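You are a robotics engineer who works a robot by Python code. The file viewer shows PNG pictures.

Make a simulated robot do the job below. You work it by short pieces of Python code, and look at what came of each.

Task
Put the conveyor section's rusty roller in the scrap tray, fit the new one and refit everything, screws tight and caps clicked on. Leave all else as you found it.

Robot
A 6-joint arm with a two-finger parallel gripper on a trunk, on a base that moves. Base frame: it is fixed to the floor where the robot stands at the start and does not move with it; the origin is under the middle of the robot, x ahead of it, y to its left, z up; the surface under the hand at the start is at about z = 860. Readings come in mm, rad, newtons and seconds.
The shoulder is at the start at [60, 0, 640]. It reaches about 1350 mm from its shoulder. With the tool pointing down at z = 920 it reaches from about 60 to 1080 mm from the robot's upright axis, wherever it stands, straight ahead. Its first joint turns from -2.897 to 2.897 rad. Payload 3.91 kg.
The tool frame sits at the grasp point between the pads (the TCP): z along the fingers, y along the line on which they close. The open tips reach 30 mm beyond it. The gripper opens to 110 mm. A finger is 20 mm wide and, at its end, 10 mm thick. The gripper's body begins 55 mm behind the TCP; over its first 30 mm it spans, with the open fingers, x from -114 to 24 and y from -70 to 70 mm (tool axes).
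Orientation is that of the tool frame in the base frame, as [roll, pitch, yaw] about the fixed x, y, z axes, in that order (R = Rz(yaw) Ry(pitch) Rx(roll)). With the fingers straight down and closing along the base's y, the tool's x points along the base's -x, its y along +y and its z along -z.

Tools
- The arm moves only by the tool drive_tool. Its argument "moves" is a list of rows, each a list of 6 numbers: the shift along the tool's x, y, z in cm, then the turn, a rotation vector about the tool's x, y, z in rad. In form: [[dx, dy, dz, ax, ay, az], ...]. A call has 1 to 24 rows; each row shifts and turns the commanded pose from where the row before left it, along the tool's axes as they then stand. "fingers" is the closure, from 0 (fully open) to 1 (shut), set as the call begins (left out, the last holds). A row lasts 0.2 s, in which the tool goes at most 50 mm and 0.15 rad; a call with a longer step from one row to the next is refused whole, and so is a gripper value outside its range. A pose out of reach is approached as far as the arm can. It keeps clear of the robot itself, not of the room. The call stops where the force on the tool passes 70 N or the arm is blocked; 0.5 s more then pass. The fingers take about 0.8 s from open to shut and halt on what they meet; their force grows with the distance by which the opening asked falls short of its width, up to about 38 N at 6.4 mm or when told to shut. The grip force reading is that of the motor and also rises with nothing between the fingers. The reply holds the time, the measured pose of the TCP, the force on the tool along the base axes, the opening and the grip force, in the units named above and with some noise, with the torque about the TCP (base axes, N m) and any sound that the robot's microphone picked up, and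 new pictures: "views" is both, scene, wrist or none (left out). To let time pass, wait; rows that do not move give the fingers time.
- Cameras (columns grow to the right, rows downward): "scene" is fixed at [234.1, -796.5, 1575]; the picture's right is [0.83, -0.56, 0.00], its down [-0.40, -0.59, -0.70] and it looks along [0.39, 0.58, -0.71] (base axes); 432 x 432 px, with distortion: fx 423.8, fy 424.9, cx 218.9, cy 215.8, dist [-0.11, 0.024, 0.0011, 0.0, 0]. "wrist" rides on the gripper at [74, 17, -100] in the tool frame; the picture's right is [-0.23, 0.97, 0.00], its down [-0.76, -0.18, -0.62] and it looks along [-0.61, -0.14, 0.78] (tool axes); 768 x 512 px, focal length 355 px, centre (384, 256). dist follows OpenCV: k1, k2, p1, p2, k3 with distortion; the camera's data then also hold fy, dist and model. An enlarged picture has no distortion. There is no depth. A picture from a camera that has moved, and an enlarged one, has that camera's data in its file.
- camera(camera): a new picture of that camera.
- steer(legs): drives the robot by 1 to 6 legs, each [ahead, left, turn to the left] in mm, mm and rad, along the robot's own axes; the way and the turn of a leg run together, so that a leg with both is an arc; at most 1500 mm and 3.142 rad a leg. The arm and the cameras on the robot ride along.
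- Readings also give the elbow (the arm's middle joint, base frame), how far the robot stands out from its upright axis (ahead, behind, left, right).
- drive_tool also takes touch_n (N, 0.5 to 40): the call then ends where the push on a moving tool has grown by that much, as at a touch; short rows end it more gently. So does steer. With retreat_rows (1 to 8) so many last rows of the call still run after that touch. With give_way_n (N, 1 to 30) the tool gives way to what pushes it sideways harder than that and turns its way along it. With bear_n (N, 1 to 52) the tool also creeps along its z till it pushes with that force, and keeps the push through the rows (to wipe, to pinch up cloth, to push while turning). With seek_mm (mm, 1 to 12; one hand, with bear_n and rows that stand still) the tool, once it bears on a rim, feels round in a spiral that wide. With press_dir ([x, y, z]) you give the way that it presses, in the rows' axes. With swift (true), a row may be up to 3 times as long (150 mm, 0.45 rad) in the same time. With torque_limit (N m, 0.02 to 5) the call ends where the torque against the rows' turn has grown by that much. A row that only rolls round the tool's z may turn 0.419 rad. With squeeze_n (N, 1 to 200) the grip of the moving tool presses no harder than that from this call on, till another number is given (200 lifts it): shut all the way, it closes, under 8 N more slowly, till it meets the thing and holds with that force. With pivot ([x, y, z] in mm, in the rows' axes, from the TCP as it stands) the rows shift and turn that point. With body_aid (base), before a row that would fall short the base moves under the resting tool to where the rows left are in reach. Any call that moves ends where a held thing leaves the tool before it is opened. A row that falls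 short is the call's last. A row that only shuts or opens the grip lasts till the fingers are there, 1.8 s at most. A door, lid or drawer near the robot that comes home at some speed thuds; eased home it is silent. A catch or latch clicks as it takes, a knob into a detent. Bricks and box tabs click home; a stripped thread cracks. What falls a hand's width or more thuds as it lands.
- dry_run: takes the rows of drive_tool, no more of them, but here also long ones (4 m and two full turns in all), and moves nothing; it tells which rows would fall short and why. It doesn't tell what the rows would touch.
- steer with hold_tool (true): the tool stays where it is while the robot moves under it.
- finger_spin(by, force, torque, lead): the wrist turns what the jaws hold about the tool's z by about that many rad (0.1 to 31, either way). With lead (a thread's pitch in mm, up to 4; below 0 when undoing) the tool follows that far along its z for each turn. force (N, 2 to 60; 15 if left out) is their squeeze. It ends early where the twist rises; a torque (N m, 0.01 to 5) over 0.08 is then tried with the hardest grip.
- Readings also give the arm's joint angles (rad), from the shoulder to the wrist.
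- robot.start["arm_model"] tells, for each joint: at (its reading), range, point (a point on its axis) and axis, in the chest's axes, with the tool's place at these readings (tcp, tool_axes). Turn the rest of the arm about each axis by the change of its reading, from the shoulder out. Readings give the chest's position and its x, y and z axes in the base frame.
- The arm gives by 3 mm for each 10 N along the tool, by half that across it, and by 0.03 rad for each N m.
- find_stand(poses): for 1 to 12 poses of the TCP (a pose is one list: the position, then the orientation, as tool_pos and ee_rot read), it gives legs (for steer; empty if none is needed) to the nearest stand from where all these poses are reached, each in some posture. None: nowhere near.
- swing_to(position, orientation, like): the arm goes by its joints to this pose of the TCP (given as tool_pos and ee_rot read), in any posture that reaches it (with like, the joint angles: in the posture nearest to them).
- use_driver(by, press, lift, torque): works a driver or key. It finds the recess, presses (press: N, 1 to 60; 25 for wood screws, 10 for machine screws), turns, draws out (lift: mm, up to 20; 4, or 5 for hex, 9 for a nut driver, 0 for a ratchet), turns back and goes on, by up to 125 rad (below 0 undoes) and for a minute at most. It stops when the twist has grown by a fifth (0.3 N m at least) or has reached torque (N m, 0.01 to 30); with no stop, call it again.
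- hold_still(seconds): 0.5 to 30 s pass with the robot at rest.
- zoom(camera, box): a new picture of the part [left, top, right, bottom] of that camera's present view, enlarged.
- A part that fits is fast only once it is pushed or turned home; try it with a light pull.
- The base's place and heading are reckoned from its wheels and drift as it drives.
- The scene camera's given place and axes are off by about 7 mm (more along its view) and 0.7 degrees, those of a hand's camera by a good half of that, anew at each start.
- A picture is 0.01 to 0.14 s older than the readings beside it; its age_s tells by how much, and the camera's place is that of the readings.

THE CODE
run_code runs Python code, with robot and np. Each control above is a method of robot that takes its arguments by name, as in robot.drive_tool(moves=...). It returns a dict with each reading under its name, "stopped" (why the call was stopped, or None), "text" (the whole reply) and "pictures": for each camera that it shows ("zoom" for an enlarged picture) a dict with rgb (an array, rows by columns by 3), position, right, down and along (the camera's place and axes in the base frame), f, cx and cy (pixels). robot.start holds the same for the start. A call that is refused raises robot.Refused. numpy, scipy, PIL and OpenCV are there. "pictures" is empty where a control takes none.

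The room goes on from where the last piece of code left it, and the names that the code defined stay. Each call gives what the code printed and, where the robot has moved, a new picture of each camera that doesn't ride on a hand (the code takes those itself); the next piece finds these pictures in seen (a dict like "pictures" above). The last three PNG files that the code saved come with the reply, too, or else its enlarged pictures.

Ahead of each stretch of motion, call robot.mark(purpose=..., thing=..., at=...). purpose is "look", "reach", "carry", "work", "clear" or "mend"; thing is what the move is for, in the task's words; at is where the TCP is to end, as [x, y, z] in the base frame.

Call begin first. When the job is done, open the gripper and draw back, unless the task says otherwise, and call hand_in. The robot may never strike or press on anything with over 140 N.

Request:
begin()

```text
The code runs in /workdir/runs/start0.
clock: 0.0
tool_pos: [578.9, 134.7, 1118.4]
ee_rot: [3.14, 0.0, -3.14]
ft_force: [0.3, -0.6, 0.2]
torque: [-0.02, 0.01, -0.01]
gripper_width: 109.9
grip_force: 0.1
joint angles: [-0.255, -0.093, 0.0, 1.581, 0.0, 1.653, 0.257]
elbow: [50.0, -1.8, 1234.0]
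robot x, y, heading: [-2.8, 1.1, 0.0]
stands out: [700.0, 305.0, 305.0, 305.0]
chest position: [62.2, 0.4, 639.3]
chest axes: [[1.0, 0.0, -0.0025], [0.0, 1.0, -0.0004], [0.0025, 0.0004, 1.0]]
at 0 s; pictures: scene
```

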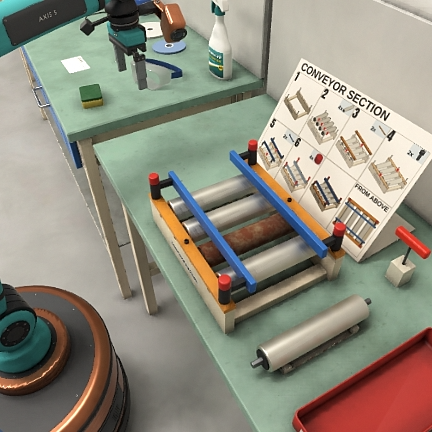

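```python
print(robot.start.keys())
for k,v in robot.start.items():
    if k!='pictures': print(k, v)
from PIL import Image
def sv(p,name,scale=1):
    im=Image.fromarray(np.asarray(p['rgb']).astype(np.uint8))
    if scale!=1: im=im.resize((int(im.width*scale),int(im.height*scale)),Image.LANCZOS)
    im.save(name)
    return im
r=robot.zoom(camera='scene',box=[250,50,432,270])
print(r['text']); print({k:v for k,v in r['pictures']['zoom'].items() if k!='rgb'}, r['pictures']['zoom']['rgb'].shape)
sv(r['pictures']['zoom'],'a.png')
r=robot.zoom(camera='scene',box=[140,130,360,350])
sv(r['pictures']['zoom'],'b.png')
r=robot.camera(camera='wrist')
print({k:v for k,v in r['pictures']['wrist'].items() if k!='rgb'})
sv(r['pictures']['wrist'],'c.png')
```

```text
dict_keys(['stopped', 'text', 'clock', 'tool_pos', 'ee_rot', 'ft_force', 'torque', 'gripper_width', 'grip_force', 'joint angles', 'elbow', 'robot x, y, heading', 'stands out', 'chest position', 'chest axes', 'pictures', 'arm_model'])
stopped None
text clock: 0.0
tool_pos: [578.9, 134.7, 1118.4]
ee_rot: [3.14, 0.0, -3.14]
ft_force: [0.3, -0.6, 0.2]
torque: [-0.02, 0.01, -0.01]
gripper_width: 109.9
grip_force: 0.1
joint angles: [-0.255, -0.093, 0.0, 1.581, 0.0, 1.653, 0.257]
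elbow: [50.0, -1.8, 1234.0]
robot x, y, heading: [-2.8, 1.1, 0.0]
stands out: [700.0, 305.0, 305.0, 305.0]
chest position: [62.2, 0.4, 639.3]
chest axes: [[1.0, 0.0, -0.0025], [0.0, 1.0, -0.0004], [0.0025, 0.0004, 1.0]]
clock 0.0
tool_pos [578.9, 134.7, 1118.4]
ee_rot [3.14, 0.0, -3.14]
ft_force [0.3, -0.6, 0.2]
torque [-0.02, 0.01, -0.01]
gripper_width 109.9
grip_force 0.1
joint angles [-0.255, -0.093, 0.0, 1.581, 0.0, 1.653, 0.257]
elbow [50.0, -1.8, 1234.0]
robot x, y, heading [-2.8, 1.1, 0.0]
stands out [700.0, 305.0, 305.0, 305.0]
chest position [62.2, 0.4, 639.3]
chest axes [[1.0, 0.0, -0.0025], [0.0, 1.0, -0.0004], [0.0025, 0.0004, 1.0]]
arm_model {'at': [-0.25552, -0.09303, 0.0, 1.58057, -0.00052, 1.65213, 0.25587], 'range': [[-2.86234, 2.86234], [-1.46608, 2.05949], [0.0, 0.0], [0.03491, 2.56563], [-2.86234, 2.86234], [-2.00713, 2.00713], [-3.00197, 3.00197]], 'point': [[-1.2, -0.2, -149.3], [-1.6, -0.3, 0.7], [-18.0, -4.5, 177.7], [-11.8, -2.8, 595.2], [153.2, 40.3, 656.2], [511.9, 134.0, 688.1], [512.2, 134.0, 618.1]], 'axis': [[0.0025, 0.0004, -1.0], [-0.2527, 0.9675, -0.0002], [0.0, 0.0, 0.0], [-0.2527, 0.9675, -0.0002], [0.964, 0.2518, 0.0856], [-0.2526, 0.9676, -0.0007], [0.0043, 0.0004, -1.0]], 'slides': [False, False, False, False, False, False, False], 'tcp': [512.8, 134.1, 483.1], 'tool_axes': [[-1.0, 0.0004, -0.0043], [0.0004, 1.0, 0.0004], [0.0043, 0.0004, -1.0]]}
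1.89 times; it has an f, cx and cy of its own
{'position': array([ 234.1, -796.5, 1575. ]), 'right': array([ 0.8314, -0.5556,  0.    ]), 'down': array([-0.3952, -0.5914, -0.7029]), 'along': array([ 0.3905,  0.5844, -0.7113]), 'f': 799.8, 'cx': -10.2, 'cy': 327.1, 'age_s': 0.022} (432, 432, 3)
{'position': array([ 504.9,  152.5, 1219.4]), 'right': array([ 0.227 ,  0.9739, -0.0013]), 'down': array([ 0.7629, -0.177 ,  0.6217]), 'along': array([ 0.6052, -0.1421, -0.7833]), 'f': 355.3, 'cx': 384.0, 'cy': 256.0, 'age_s': 0.044}
at 0 s; pictures: a.png, b.png, c.png
```

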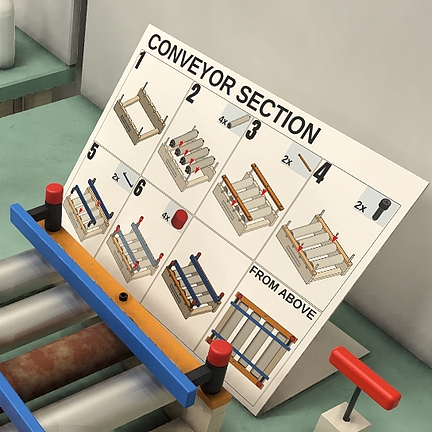

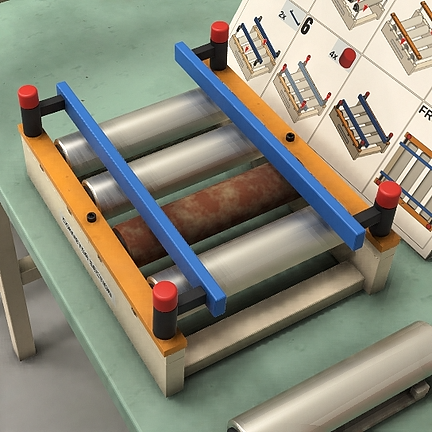

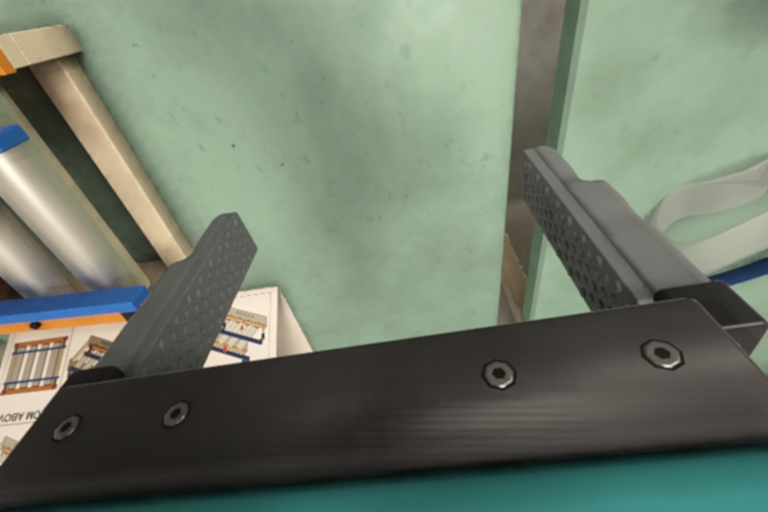

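```python
def zz(box,name,cam='scene',scale=2):
    r=robot.zoom(camera=cam,box=box)
    sv(r['pictures']['zoom'],name,scale)
    return r['pictures']['zoom']
zz([275,70,347,142],'a.png')
zz([335,100,415,180],'b.png')
zz([255,125,327,197],'c.png')
```

```text
at 0 s; pictures: a.png, b.png, c.png
```

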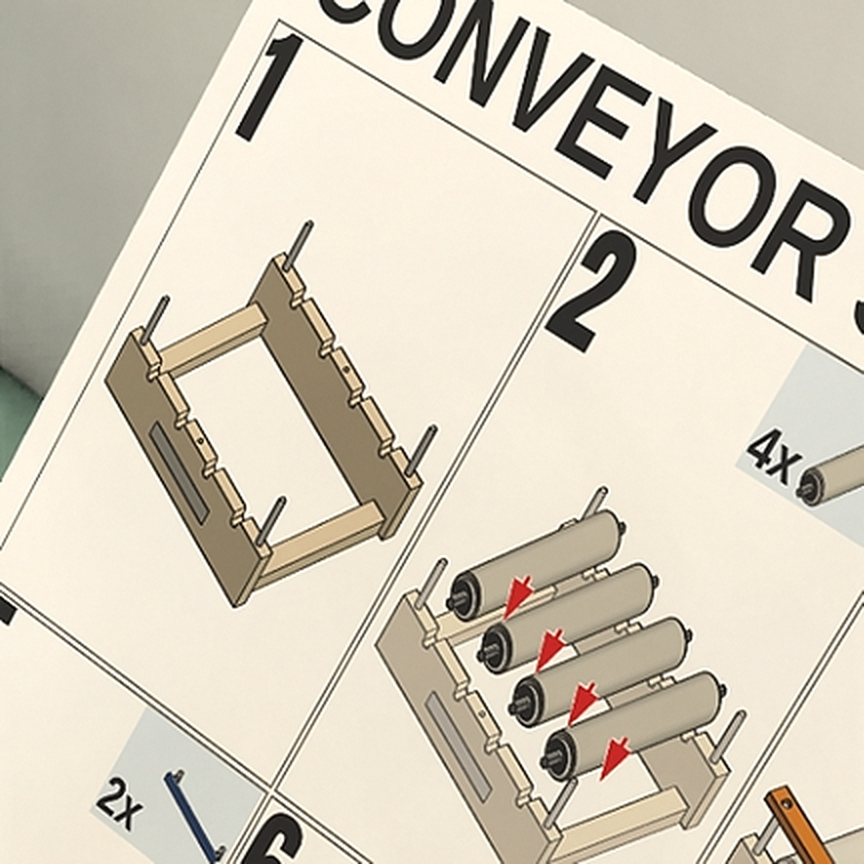

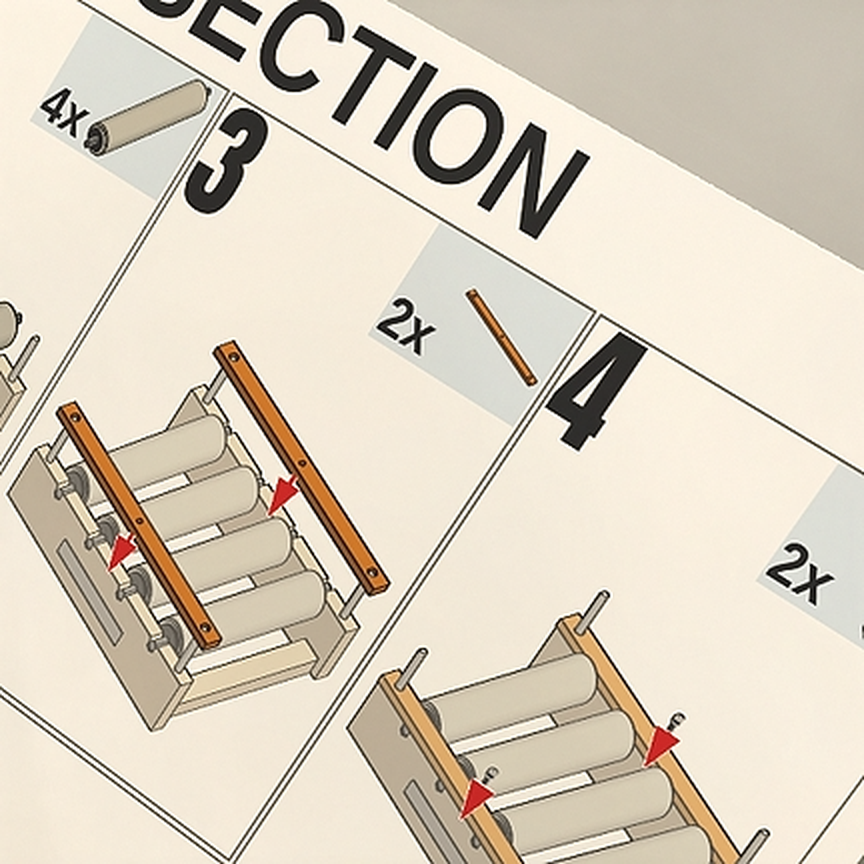

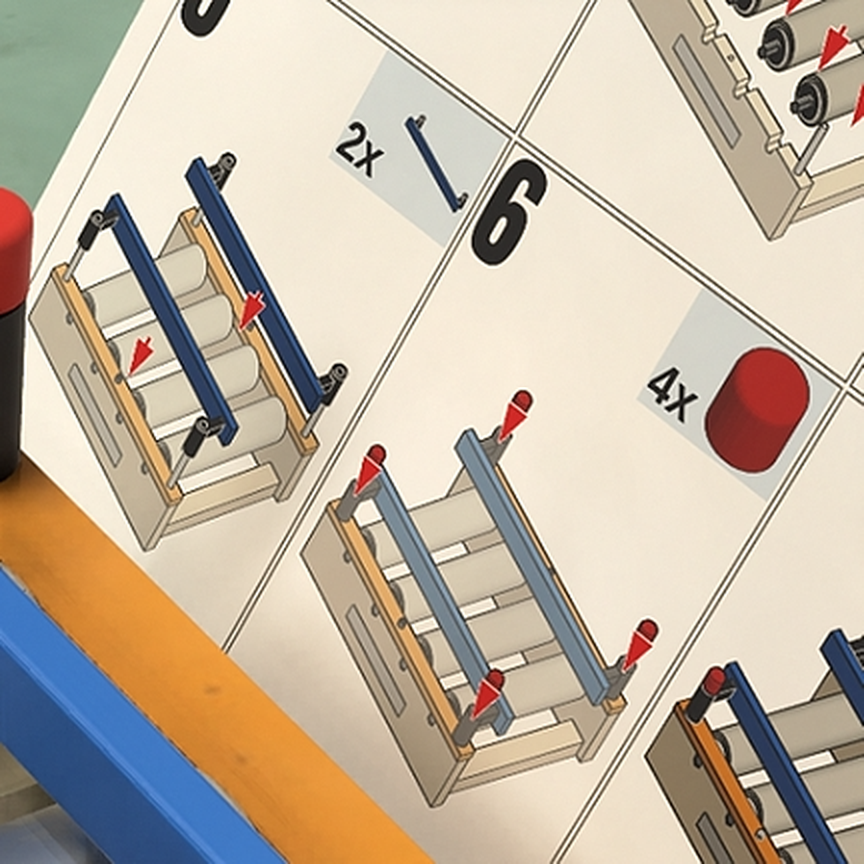

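```python
zz([305,165,395,255],'a.png')
zz([195,255,267,327],'b.png')
zz([295,210,367,282],'c.png')
```

```text
at 0 s; pictures: a.png, b.png, c.png
```

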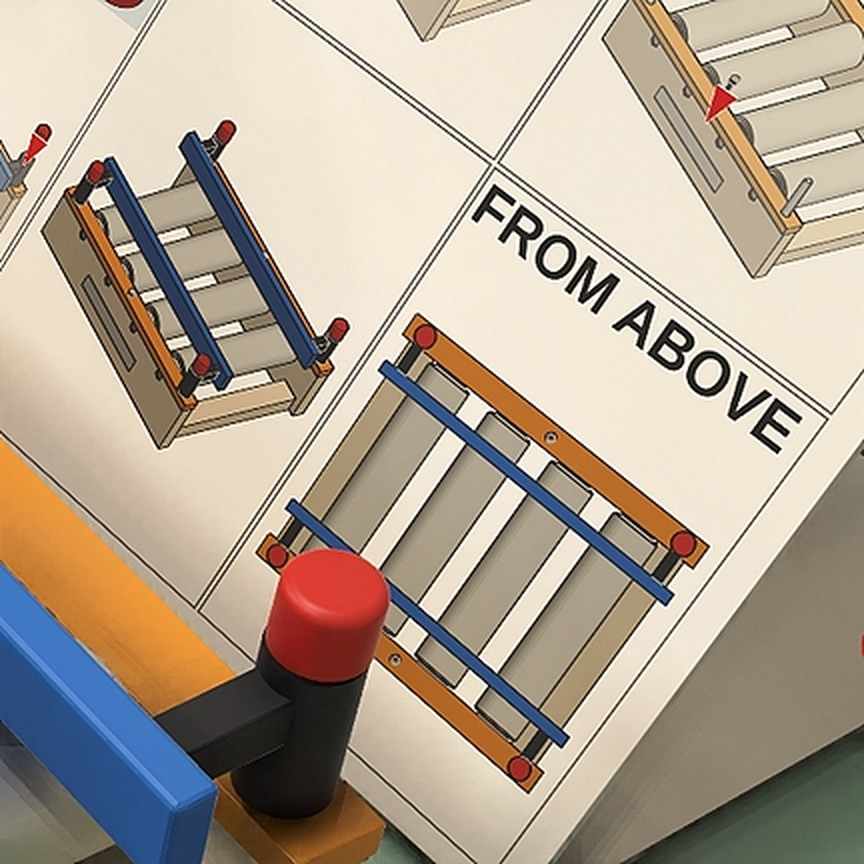

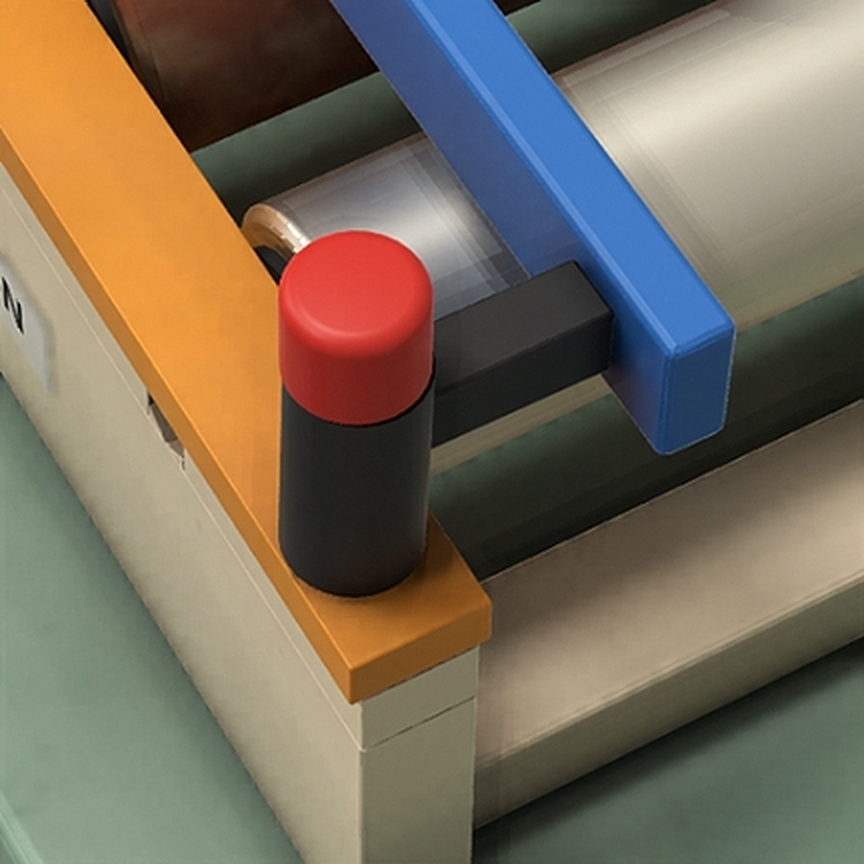

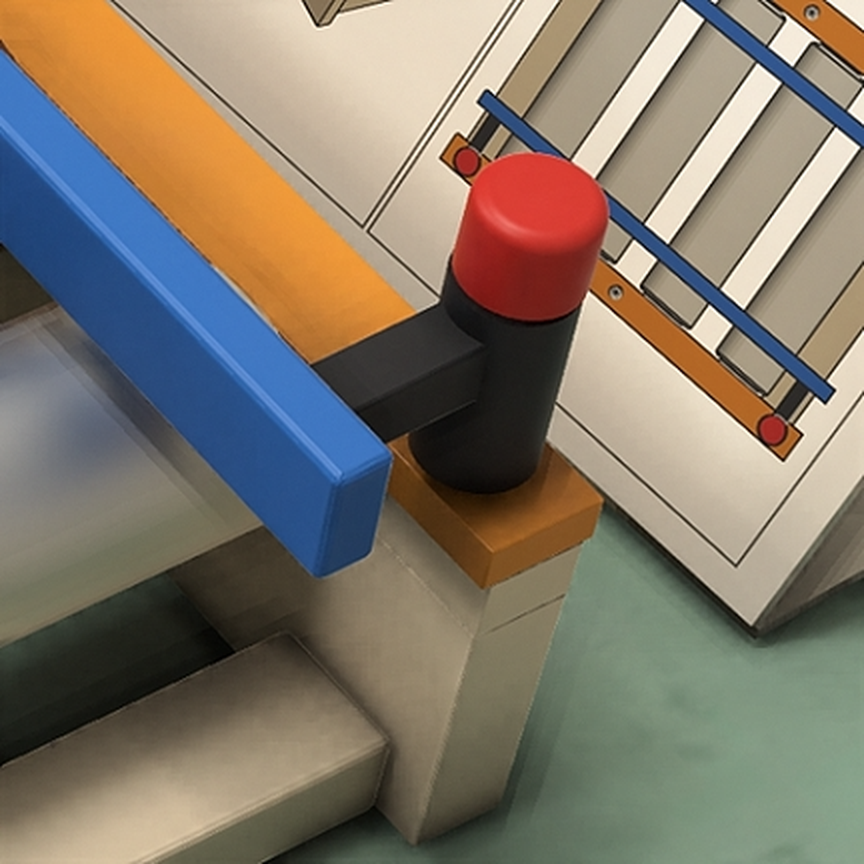

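```python
zz([360,216,432,296],'a.png')
zz([240,280,390,390],'b.png')
zz([150,205,222,277],'c.png')
```

```text
at 0 s; pictures: a.png, b.png, c.png
```

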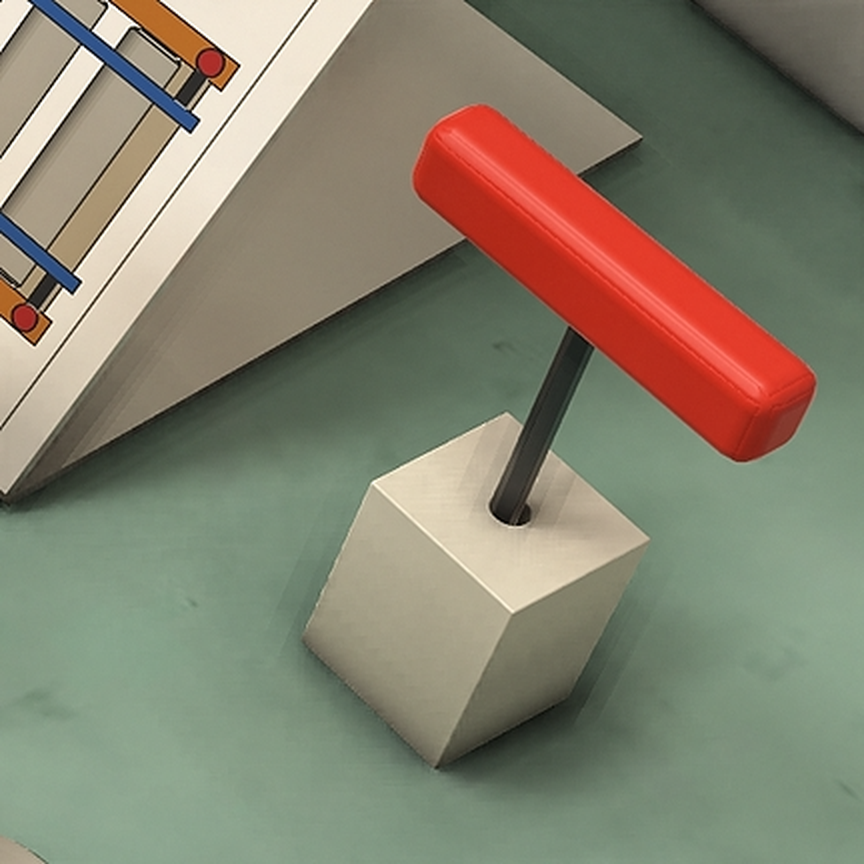

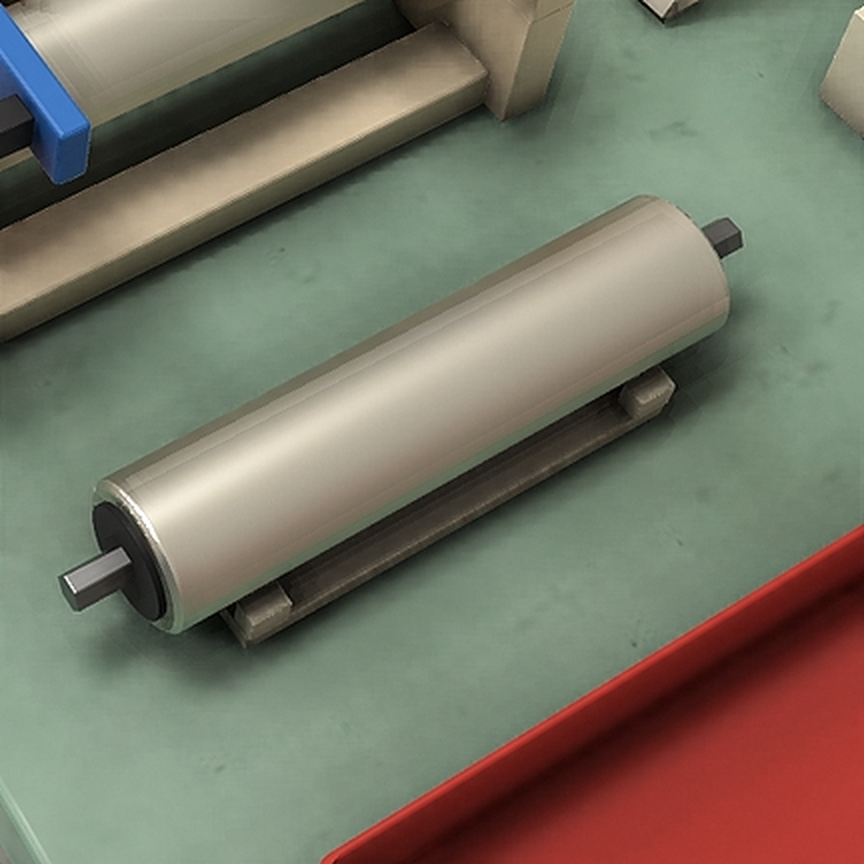

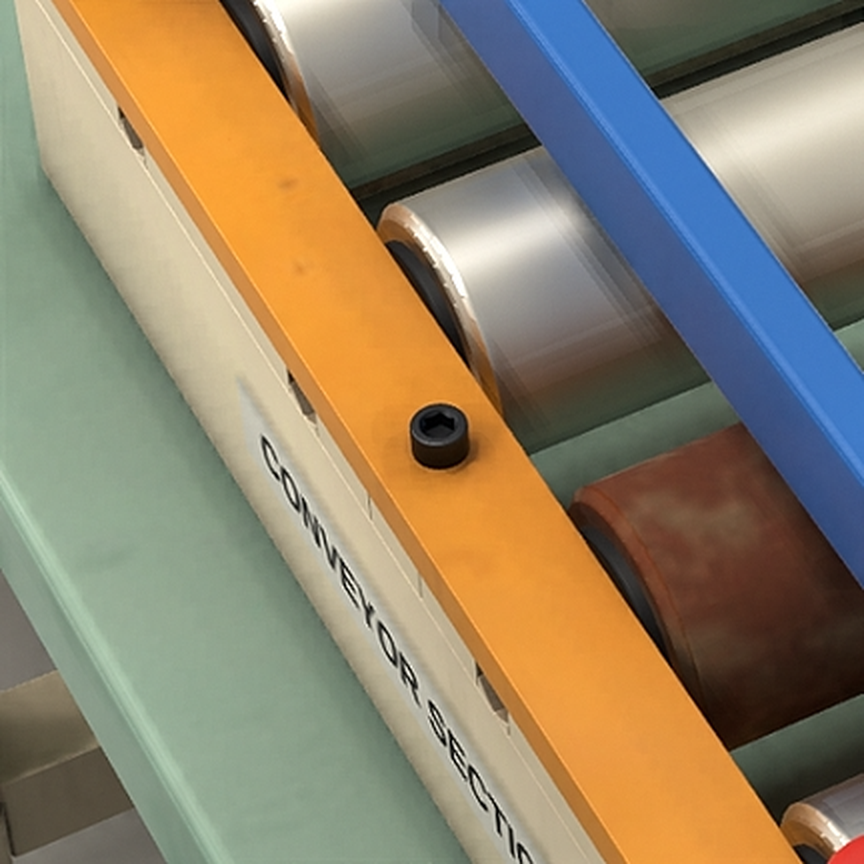

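```python
zz([135,150,207,222],'a.png')
zz([222,130,302,210],'b.png')
zz([216,216,432,432],'c.png')
```

```text
at 0 s; pictures: a.png, b.png, c.png
```

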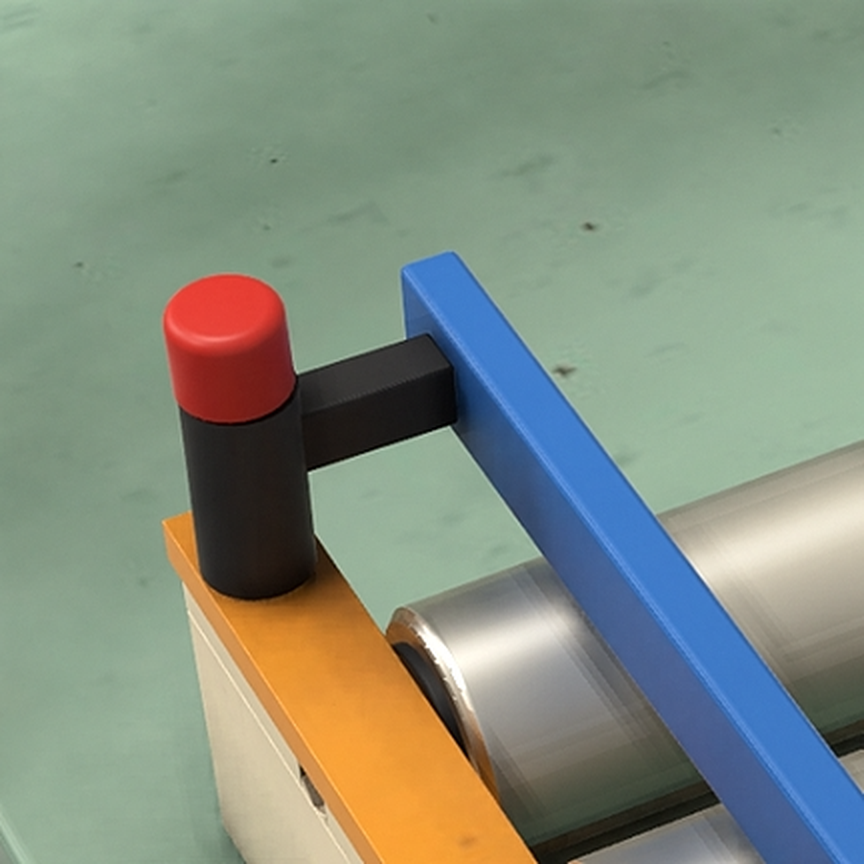

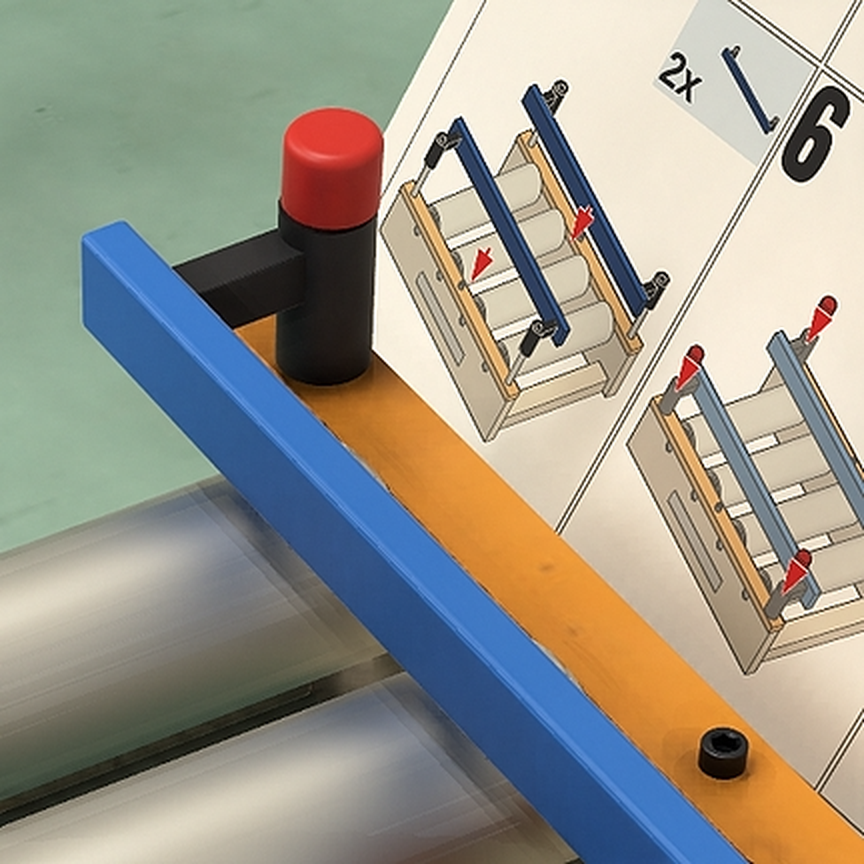

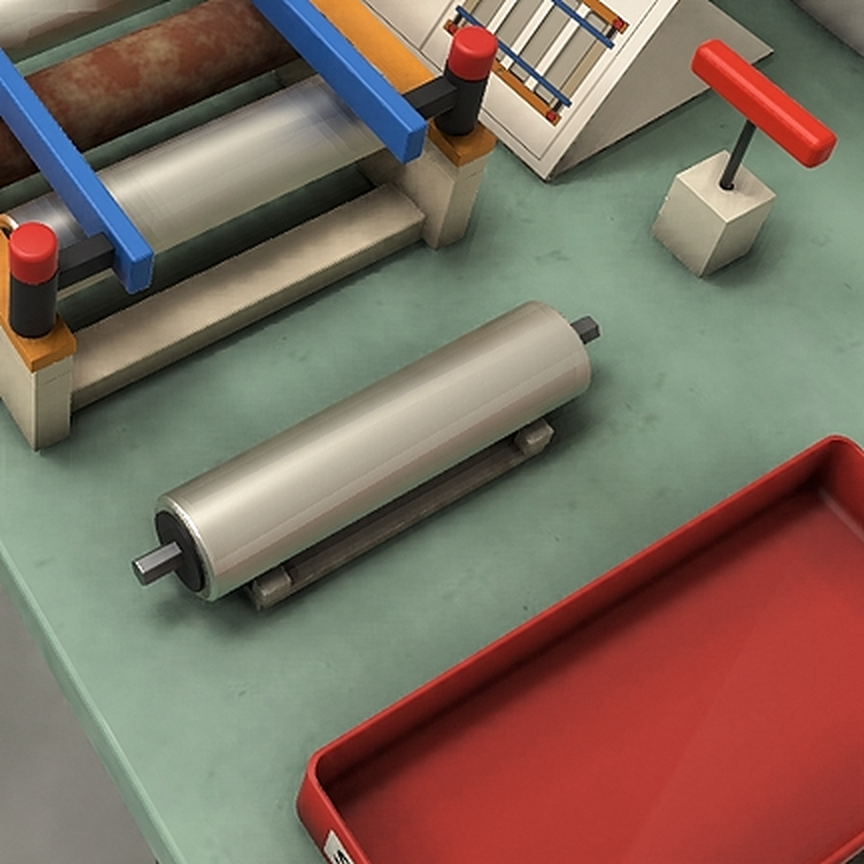

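```python
import cv2, pickle
from scipy.spatial.transform import Rotation as Rot
from scipy.optimize import least_squares
np.set_printoptions(precision=2,suppress=True,linewidth=160)
def ray(p,u,v,s=1):
    u=(u+0.5)/s-0.5; v=(v+0.5)/s-0.5
    d=np.array(p['along'])+np.array(p['right'])*(u-p['cx'])/p['f']+np.array(p['down'])*(v-p['cy'])/p.get('fy',p['f'])
    return np.array(p['position'],float), d/np.linalg.norm(d)
def onz(p,u,v,z,s=1):
    o,d=ray(p,u,v,s); return o+d*(z-o[2])/d[2]
def proj(p,X,s=1):
    d=np.array(X,float)-np.array(p['position'])
    w=d@np.array(p['along'])
    u=p['cx']+p['f']*(d@np.array(p['right']))/w; v=p['cy']+p.get('fy',p['f'])*(d@np.array(p['down']))/w
    return np.array([(u+0.5)*s-0.5,(v+0.5)*s-0.5]).T
def tri(rays):
    A=np.zeros((3,3));b=np.zeros(3)
    for o,d in rays:
        M=np.eye(3)-np.outer(d,d);A+=M;b+=M@o
    X=np.linalg.solve(A,b)
    return X,[float(np.linalg.norm((np.eye(3)-np.outer(d,d))@(X-o))) for o,d in rays]
Z={}
for n,b in dict(A=[195,255,267,327],B=[295,210,367,282],C=[135,150,207,222],D=[222,130,302,210],S=[150,205,222,277],K=[360,216,432,296],R=[240,280,390,390],T=[216,216,432,432],W=[0,0,432,432],M=[140,130,360,350]).items():
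    Z[n]=robot.zoom(camera='scene',box=b)['pictures']['zoom']
    print(n,Z[n]['f'],Z[n]['cx'],Z[n]['cy'])
sv(Z['W'],'a.png',2)
print('far foot',onz(Z['B'],415,843,860,2),onz(Z['B'],497,805,860,2))
print('near foot',onz(Z['T'],37,450,860,2),onz(Z['T'],68,436,860,2))
print('near foot left',onz(Z['S'],42,170,860,2))
print('card corner',onz(Z['B'],757,635,860,2))
print('key block',[onz(Z['K'],*q,860,2) for q in [(303,638),(437,768),(568,698)]])
print('tray',[onz(Z['T'],*q,895,2) for q in [(310,760),(835,436)]])
# heights along verticals
def hgt(p,u,v,xy,s=2):
    o,d=ray(p,u,v,s); t=((np.array(xy[:2])-o[:2])@d[:2])/(d[:2]@d[:2]); X=o+t*d; return X
f=onz(Z['B'],415,843,860,2)
print('side top',hgt(Z['B'],487,592,f), hgt(Z['B'],478,635,f))
f=onz(Z['K'],437,768,860,2)
print('block top',hgt(Z['K'],512,612,f))
```

```text
A 2518.9 143.5 -232.5
B 2472.0 -445.7 37.9
C 2521.9 502.7 394.3
D 2266.5 -16.7 462.3
S 2530.9 413.4 65.2
K 2223.8 -736.0 -0.6
R 1172.6 -58.7 -121.8
T 802.2 5.6 0.4
W 399.6 219.0 216.3
M 816.1 154.0 168.1
far foot [ 712.47 -494.98  860.  ] [ 730.4  -497.07  860.  ]
near foot [ 464.92 -473.41  860.  ] [ 481.96 -475.64  860.  ]
near foot left [ 491.94 -132.08  860.  ]
card corner [ 797.39 -495.95  860.  ]
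key block [array([ 819.89, -551.96,  860.  ]), array([ 817.03, -587.21,  860.  ]), array([ 851.6 , -590.53,  860.  ])]
tray [array([ 467.48, -665.26,  895.  ]), array([ 769.55, -691.64,  895.  ])]
side top [ 711.85 -494.    929.81] [ 712.22 -494.59  918.68]
block top [ 816.67 -586.21  908.95]
at 0 s; pictures: a.png
```

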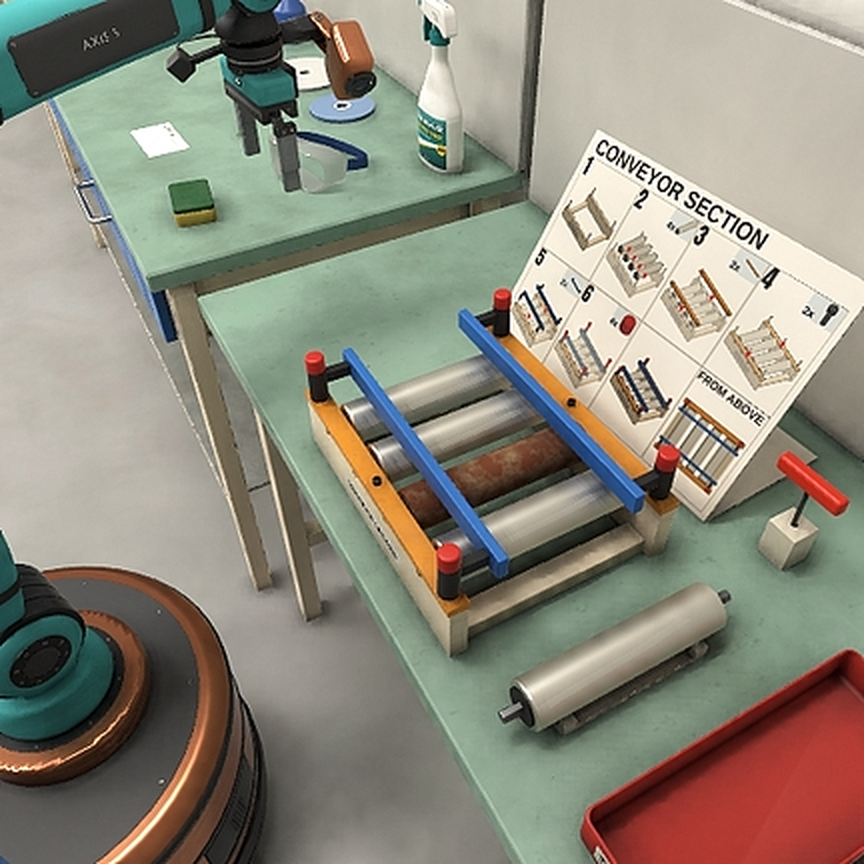

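```python
print('barA corner top',hgt(Z['A'],352,668,[463,-474]),hgt(Z['A'],352,702,[463,-474]))
for z in (937,938,939):
  print(z,'bar corners near',onz(Z['A'],352,668,z,2),onz(Z['A'],491,603,z,2),onz(Z['C'],164,520,z,2))
  print(z,'bar corners far',onz(Z['B'],492,553,z,2),onz(Z['B'],602,499,z,2))
print('sleeve base A',onz(Z['A'],352,535,938,2), 'B',onz(Z['B'],478,440,938,2),'C',onz(Z['C'],258,560,938,2),'D',onz(Z['D'],323,345,938,2))
for n,q0,q1 in [('A',(352,535),(357,283)),('B',(478,440),(538,197)),('C',(258,560),(225,307)),('D',(323,345),(334,137))]:
    b=onz(Z[n],*q0,938,2); t=hgt(Z[n],*q1,b); print(n,b,t)
print('screws',onz(Z['S'],439,423,946,2),onz(Z['D'],724,744,946,2))
# card
for q in [(597,130),(708,520),(510,283),(864,283)]:
    print(q,[onz(Z['W'],*q,z,2) for z in (860,1000,1050,1100)])
print('card back corner',onz(Z['K'],642,138,860,2),onz(Z['K'],3,503,860,2))
print('table', [onz(Z['W'],*q,860,2) for q in [(200,297),(530,202),(520,860),(864,480),(548,215)]])
print('key', [onz(Z['K'],*q,909,2) for q in [(374,483),(508,412),(649,540),(512,612),(510,512)]])
```

```text
barA corner top [ 461.51 -472.95  942.  ] [ 461.57 -473.    932.87]
937 bar corners near [ 463.3  -470.39  937.  ] [ 486.51 -472.67  937.  ] [ 492.42 -125.46  937.  ]
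937 bar corners far [ 713.13 -491.89  937.  ] [ 736.76 -493.74  937.  ]
938 bar corners near [ 462.94 -470.9   938.  ] [ 486.12 -473.17  938.  ] [ 492.01 -126.51  938.  ]
938 bar corners far [ 712.38 -492.36  938.  ] [ 735.98 -494.21  938.  ]
939 bar corners near [ 462.59 -471.42  939.  ] [ 485.72 -473.68  939.  ] [ 491.61 -127.56  939.  ]
939 bar corners far [ 711.62 -492.84  939.  ] [ 735.19 -494.69  939.  ]
sleeve base A [ 475.75 -452.11  938.  ] B [ 728.02 -473.36  938.  ] C [ 501.48 -146.12  938.  ] D [ 753.21 -164.51  938.  ]
A [ 475.75 -452.11  938.  ] [ 475.85 -452.19 1000.71]
B [ 728.02 -473.36  938.  ] [ 726.92 -471.69  997.03]
C [ 501.48 -146.12  938.  ] [ 502.01 -146.33  998.92]
D [ 753.21 -164.51  938.  ] [ 752.6  -164.01  994.86]
screws [ 488.35 -300.49  946.  ] [ 735.95 -322.13  946.  ]
(597, 130) [array([1367.99,  326.51,  860.  ]), array([1145.97,  106.62, 1000.  ]), array([1066.68,   28.09, 1050.  ]), array([ 987.38,  -50.44, 1100.  ])]
(708, 520) [array([ 804.02, -494.48,  860.  ]), array([ 692.42, -553.62, 1000.  ]), array([ 652.57, -574.74, 1050.  ]), array([ 612.72, -595.86, 1100.  ])]
(510, 283) [array([899.5 ,   0.55, 860.  ]), array([ 769.22, -155.51, 1000.  ]), array([ 722.68, -211.25, 1050.  ]), array([ 676.15, -266.99, 1100.  ])]
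(864, 283) [array([1354.04, -303.2 ,  860.  ]), array([1134.75, -399.79, 1000.  ]), array([1056.44, -434.29, 1050.  ]), array([ 978.12, -468.78, 1100.  ])]
card back corner [ 988.14 -502.07  860.  ] [ 795.84 -495.25  860.  ]
table [array([487.53, 231.91, 860.  ]), array([1078.46,  177.11,  860.  ]), array([ 407.91, -657.13,  860.  ]), array([1003.64, -555.28,  860.  ]), array([1076.8 ,  125.22,  860.  ])]
key [array([ 819.58, -551.71,  909.  ]), array([ 854.93, -554.43,  909.  ]), array([ 851.7 , -589.53,  909.  ]), array([ 816.62, -586.23,  909.  ]), array([ 835.4 , -570.65,  909.  ])]
at 0 s; pictures: none, as the robot has not moved
```

```python
for i in range(3):
    r=robot.camera(camera='wrist'); p=r['pictures']['wrist']
    print([ (k,v) for k,v in r.items() if k not in('pictures',)])
    print(np.array(p['position']).tolist(),np.array(p['right']).tolist(),np.array(p['down']).tolist(),np.array(p['along']).tolist())
W0=p
print(robot.start['pictures']['scene'].keys())
print('handle top',hgt(Z['K'],630,245,[835.4,-570.6]), 'shaft top',hgt(Z['K'],583,325,[835.4,-570.6]))
for z in (975,980,985): print(z,[onz(Z['K'],*q,z,2) for q in [(435,130),(487,105),(815,372),(757,402)]])
def rpy(psi): return [np.pi,0,float(np.pi+psi)]
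for P in [[835,-570,1000],[835,-570,1060],[835,-570,1100],[620,-770,1020],[736,-322,1100]]:
    print(P,robot.find_stand(poses=[P+rpy(1.48)])['text'])
import inspect
print([m for m in dir(robot) if not m.startswith('_')])
```

```text
[('stopped', None), ('text', 'taken'), ('taken', '')]
[504.9, 152.5, 1219.4] [0.227, 0.9739, -0.0013] [0.7629, -0.177, 0.6217] [0.6052, -0.1421, -0.7833]
[('stopped', None), ('text', 'taken'), ('taken', '')]
[504.9, 152.5, 1219.4] [0.227, 0.9739, -0.0013] [0.7629, -0.177, 0.6217] [0.6052, -0.1421, -0.7833]
[('stopped', None), ('text', 'taken'), ('taken', '')]
[504.9, 152.5, 1219.4] [0.227, 0.9739, -0.0013] [0.7629, -0.177, 0.6217] [0.6052, -0.1421, -0.7833]
dict_keys(['position', 'right', 'down', 'along', 'f', 'cx', 'cy', 'fy', 'dist', 'model', 'age_s', 'rgb'])
handle top [ 834.58 -568.45  983.49] shaft top [ 834.24 -567.56  961.05]
975 [array([ 836.82, -526.93,  975.  ]), array([ 849.93, -528.08,  975.  ]), array([ 845.48, -602.36,  975.  ]), array([ 831.28, -601.03,  975.  ])]
980 [array([ 831.8 , -529.17,  980.  ]), array([ 844.8 , -530.32,  980.  ]), array([ 840.38, -603.98,  980.  ]), array([ 826.3 , -602.66,  980.  ])]
985 [array([ 826.77, -531.42,  985.  ]), array([ 839.67, -532.55,  985.  ]), array([ 835.29, -605.6 ,  985.  ]), array([ 821.32, -604.29,  985.  ])]
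[835, -570, 1000] legs: [[150.0, -225.0, 0.0]]
[835, -570, 1060] legs: [[225.0, -225.0, 0.0]]
[835, -570, 1100] legs: [[300.0, -150.0, 0.0]]
[620, -770, 1020] legs: [[150.0, -225.0, 0.0]]
[736, -322, 1100] legs: [[150.0, 0.0, 0.0]]
['Refused', 'start']
at 0 s; pictures: scene
```

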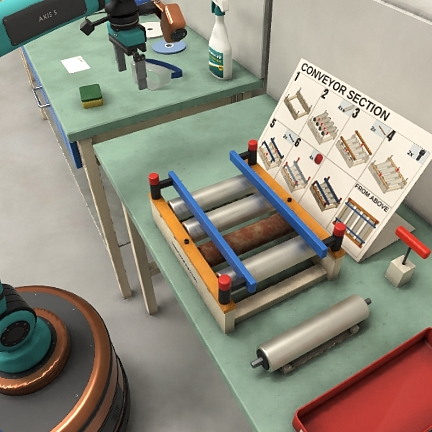

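```python
AM=robot.start['arm_model']
def Rz(a): return Rot.from_rotvec([0,0,a]).as_matrix()
R0=np.diag([-1.,1,-1])
def RT(psi): return Rz(psi)@R0
def fk(q,chest=None,axes=None):
    T=np.eye(4)
    for i in range(7):
        ax=np.array(AM['axis'][i]); 
        if np.linalg.norm(ax)<.5: continue
        ax=ax/np.linalg.norm(ax); pt=np.array(AM['point'][i])
        R=Rot.from_rotvec(ax*(q[i]-AM['at'][i])).as_matrix()
        M=np.eye(4);M[:3,:3]=R;M[:3,3]=pt-R@pt
        T=T@M
    p=T[:3,:3]@np.array(AM['tcp'])+T[:3,3]; R=T[:3,:3]@np.array(AM['tool_axes']).T
    C=np.array(robot.start['chest axes'] if axes is None else axes).T; c=np.array(robot.start['chest position'] if chest is None else chest)
    return C@p+c, C@R
print(fk(AM['at']))
def ik(P,R,dx=0,dy=0,q0=None):
    c=np.array(robot.start['chest position'])+[dx,dy,0]
    idx=[0,1,3,4,5,6]
    q0=np.array(AM['at'] if q0 is None else q0)
    def f(x):
        q=np.zeros(7);q[idx]=x;p,Rr=fk(q,c)
        return np.r_[(p-P)/100,Rot.from_matrix(Rr.T@R).as_rotvec()]
    s=least_squares(f,q0[idx]); return s.x,np.linalg.norm(s.fun)
for dx,dy in [(0,0),(0,-200),(60,-200),(60,-260)]:
  print(dx,dy)
  for P in [[835,-570,1000],[835,-570,1070],[620,-770,1020],[736,-322,1100],[480,-300,1100],[900,120,900],[476,-452,1100],[488,-300,900]]:
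    print(P,*ik(np.array(P),RT(-1.66),dx,dy))
def rel(p0,Ra,p1,Rb): return list(map(float,np.r_[Ra.T@(np.array(p1)-p0)/10,Rot.from_matrix(Ra.T@Rb).as_rotvec()]))
p0=np.array(robot.start['tool_pos'])
for P in [[736,-322,1100],[835,-570,1000],[835,-570,1060]]:
  for psi in (-1.66,1.48):
    print(P,psi,robot.dry_run(moves=[rel(p0,R0,P,RT(psi))])['text'])
print(robot.find_stand(poses=[[736,-322,1100,np.pi,0,1.48]])['text'])
```

```text
(array([ 576.21,  134.69, 1121.06]), array([[-1.,  0.,  0.],
       [ 0.,  1.,  0.],
       [-0., -0., -1.]]))
0 0
[835, -570, 1000] [ 0.63  0.75  0.61 -0.    1.78  1.03] 2.9992789047049767e-10
[835, -570, 1070] [ 0.63  0.91  0.16 -0.    2.04  1.03] 0.04291264773929901
[620, -770, 1020] [ 0.94  0.73  0.59 -0.    1.81  0.72] 1.9828266731440386e-12
[736, -322, 1100] [ 0.44  0.28  1.17 -0.    1.69  1.22] 1.250510912782839e-09
[480, -300, 1100] [ 0.62 -0.13  1.65 -0.    1.62  1.04] 1.1289004402431862e-10
[900, 120, 900] [-0.14  0.45  1.29 -0.    1.4   1.8 ] 6.280480979940441e-15
[476, -452, 1100] [ 0.83  0.04  1.48 -0.    1.62  0.83] 3.8190099171917425e-15
[488, -300, 900] [ 0.61 -0.1   1.99 -0.    1.25  1.05] 9.558903133368057e-16
0 -200
[835, -570, 1000] [ 0.45  0.48  1.07 -0.    1.59  1.21] 2.8269044524801535e-14
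[835, -570, 1070] [ 0.45  0.5   0.9  -0.    1.74  1.21] 9.96813102280014e-13
[620, -770, 1020] [ 0.79  0.36  1.21 -0.    1.57  0.87] 2.5084091288370237e-10
[736, -322, 1100] [ 0.18  0.17  1.33 -0.    1.65  1.48] 5.797333795338253e-15
[480, -300, 1100] [ 0.23 -0.27  1.77 -0.    1.63  1.43] 3.316328330391952e-15
[900, 120, 900] [-0.36  0.55  1.13 -0.    1.46  2.02] 4.889886602278694e-13
[476, -452, 1100] [ 0.55 -0.18  1.7  -0.    1.62  1.11] 1.1825754793282603e-11
[488, -300, 900] [ 0.23 -0.24  2.12 -0.    1.26  1.43] 2.8160244560910964e-14
60 -200
[835, -570, 1000] [ 0.48  0.37  1.24 -0.    1.54  1.18] 2.5516456579879294e-15
[835, -570, 1070] [ 0.48  0.38  1.08 -0.    1.67  1.18] 5.699214955137724e-15
[620, -770, 1020] [ 0.85  0.28  1.32 -0.    1.54  0.81] 3.8798071774415255e-11
[736, -322, 1100] [ 0.2   0.06  1.45 -0.    1.63  1.46] 1.1387113101108816e-15
[480, -300, 1100] [ 0.27 -0.36  1.85 -0.    1.66  1.39] 3.7279255771903515e-14
[900, 120, 900] [-0.39  0.44  1.31 -0.    1.39  2.05] 8.349559611336642e-15
[476, -452, 1100] [ 0.62 -0.26  1.77 -0.    1.63  1.04] 1.2586533437737958e-09
[488, -300, 900] [ 0.27 -0.35  2.2  -0.    1.29  1.39] 9.485233566002433e-13
60 -260
[835, -570, 1000] [ 0.41  0.32  1.31 -0.    1.52  1.25] 1.6915891578182372e-09
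[835, -570, 1070] [ 0.41  0.33  1.16 -0.    1.65  1.25] 2.4923747251042343e-09
[620, -770, 1020] [ 0.8   0.2   1.43 -0.    1.51  0.86] 5.524497973482161e-14
[736, -322, 1100] [ 0.1   0.05  1.47 -0.    1.62  1.56] 3.6695356240698634e-10
[480, -300, 1100] [ 0.11 -0.38  1.86 -0.    1.67  1.55] 6.285273136801834e-16
[900, 120, 900] [-0.45  0.49  1.23 -0.    1.42  2.11] 3.793949986232714e-13
[476, -452, 1100] [ 0.5  -0.31  1.81 -0.    1.64  1.16] 4.879711393160202e-11
[488, -300, 900] [ 0.11 -0.37  2.21 -0.    1.29  1.55] 3.4382454467714217e-15
[736, -322, 1100] -1.66 every row is in reach
[736, -322, 1100] 1.48 every row is in reach
[835, -570, 1000] -1.66 every row is in reach
[835, -570, 1000] 1.48 every row is in reach
[835, -570, 1060] -1.66 would fall short: row 1 (row 1: joint 5 at its end (1 is at the shoulder); short by 9.0 mm and 0.017 rad; no clear posture reaches the last pose from here; it does with the base 200.0 mm ahead and 0.0 to the left; it does with the tool turned by [-0.052, -0.524, 0.0] rad about the base axes; with body_aid the robot looks for a place from which the rows are in reach)
[835, -570, 1060] 1.48 would fall short: row 1 (row 1: joint 5 at its end (1 is at the shoulder); short by 9.0 mm and 0.017 rad; no clear posture reaches the last pose from here; it does with the base 200.0 mm ahead and 0.0 to the left; it does with the tool turned by [-0.052, -0.524, 0.0] rad about the base axes; with body_aid the robot looks for a place from which the rows are in reach)
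legs: [[150.0, 0.0, 0.0]]
at 0 s; pictures: scene
```

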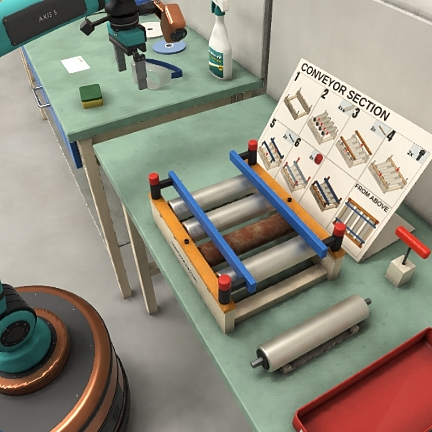

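```python
LOG=[]; PICS={}
ST={}
def Rof(r): return Rot.from_euler('xyz',r['ee_rot']).as_matrix()
def note(r,show=True):
    ST['r']=r; LOG.append({k:v for k,v in r.items() if k!='pictures'})
    if show:
        print('t',r.get('clock'),'pos',r['tool_pos'],'rot',r['ee_rot'],'F',r['ft_force'],'T',r['torque'],'w',r['gripper_width'],'g',r['grip_force'],'stop',r['stopped'])
        known=('clock','tool_pos','ee_rot','ft_force','torque:','gripper_width','grip_force','joint angles','elbow','robot x','stands out','chest')
        for l in r['text'].split('\n'):
            if not l.startswith(known): print('   >',l)
    return r
def wrist(name,fn=None,scale=1):
    p=robot.camera(camera='wrist')['pictures']['wrist']; p['read']=LOG[-1] if LOG else None
    PICS[name]=p
    if fn: sv(p,fn,scale)
    return p
robot.mark(purpose='reach',thing='first cap',at=[579,-65,1118])
r=note(robot.steer(legs=[[0,-200,0]]))
print(r['text']); print(r['ee_rot'])
p=wrist('w1','a.png',1.5)
print({k:np.array(v).tolist() for k,v in p.items() if k not in('rgb','read')})
```

```text
t 1.7 pos [579.5, -68.0, 1119.3] rot [3.14, -0.002, 3.142] F [0.5, 0.8, -0.1] T [-0.01, -0.02, 0.0] w 109.9 g 0.0 stop None
clock: 1.7
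tool_pos: [579.5, -68.0, 1119.3]
ee_rot: [3.14, -0.002, 3.142]
ft_force: [0.5, 0.8, -0.1]
torque: [-0.01, -0.02, 0.0]
gripper_width: 109.9
grip_force: 0.0
joint angles: [-0.257, -0.093, 0.0, 1.581, 0.0, 1.653, 0.257]
elbow: [51.6, -205.1, 1236.4]
robot x, y, heading: [-0.5, -199.9, -0.001]
stands out: [700.0, 305.0, 305.0, 305.0]
chest position: [62.0, -202.2, 639.2]
chest axes: [[1.0, -0.0008, -0.0025], [0.0008, 1.0, -0.0008], [0.0025, 0.0008, 1.0]]
[3.14, -0.002, 3.142]
{'position': [505.2, -49.6, 1219.4], 'right': [0.2286, 0.9735, -0.002], 'down': [0.7622, -0.1777, 0.6224], 'along': [0.6056, -0.1438, -0.7827], 'f': 355.3, 'cx': 384.0, 'cy': 256.0, 'age_s': 0.04}
at 2 s; pictures: scene, a.png
```

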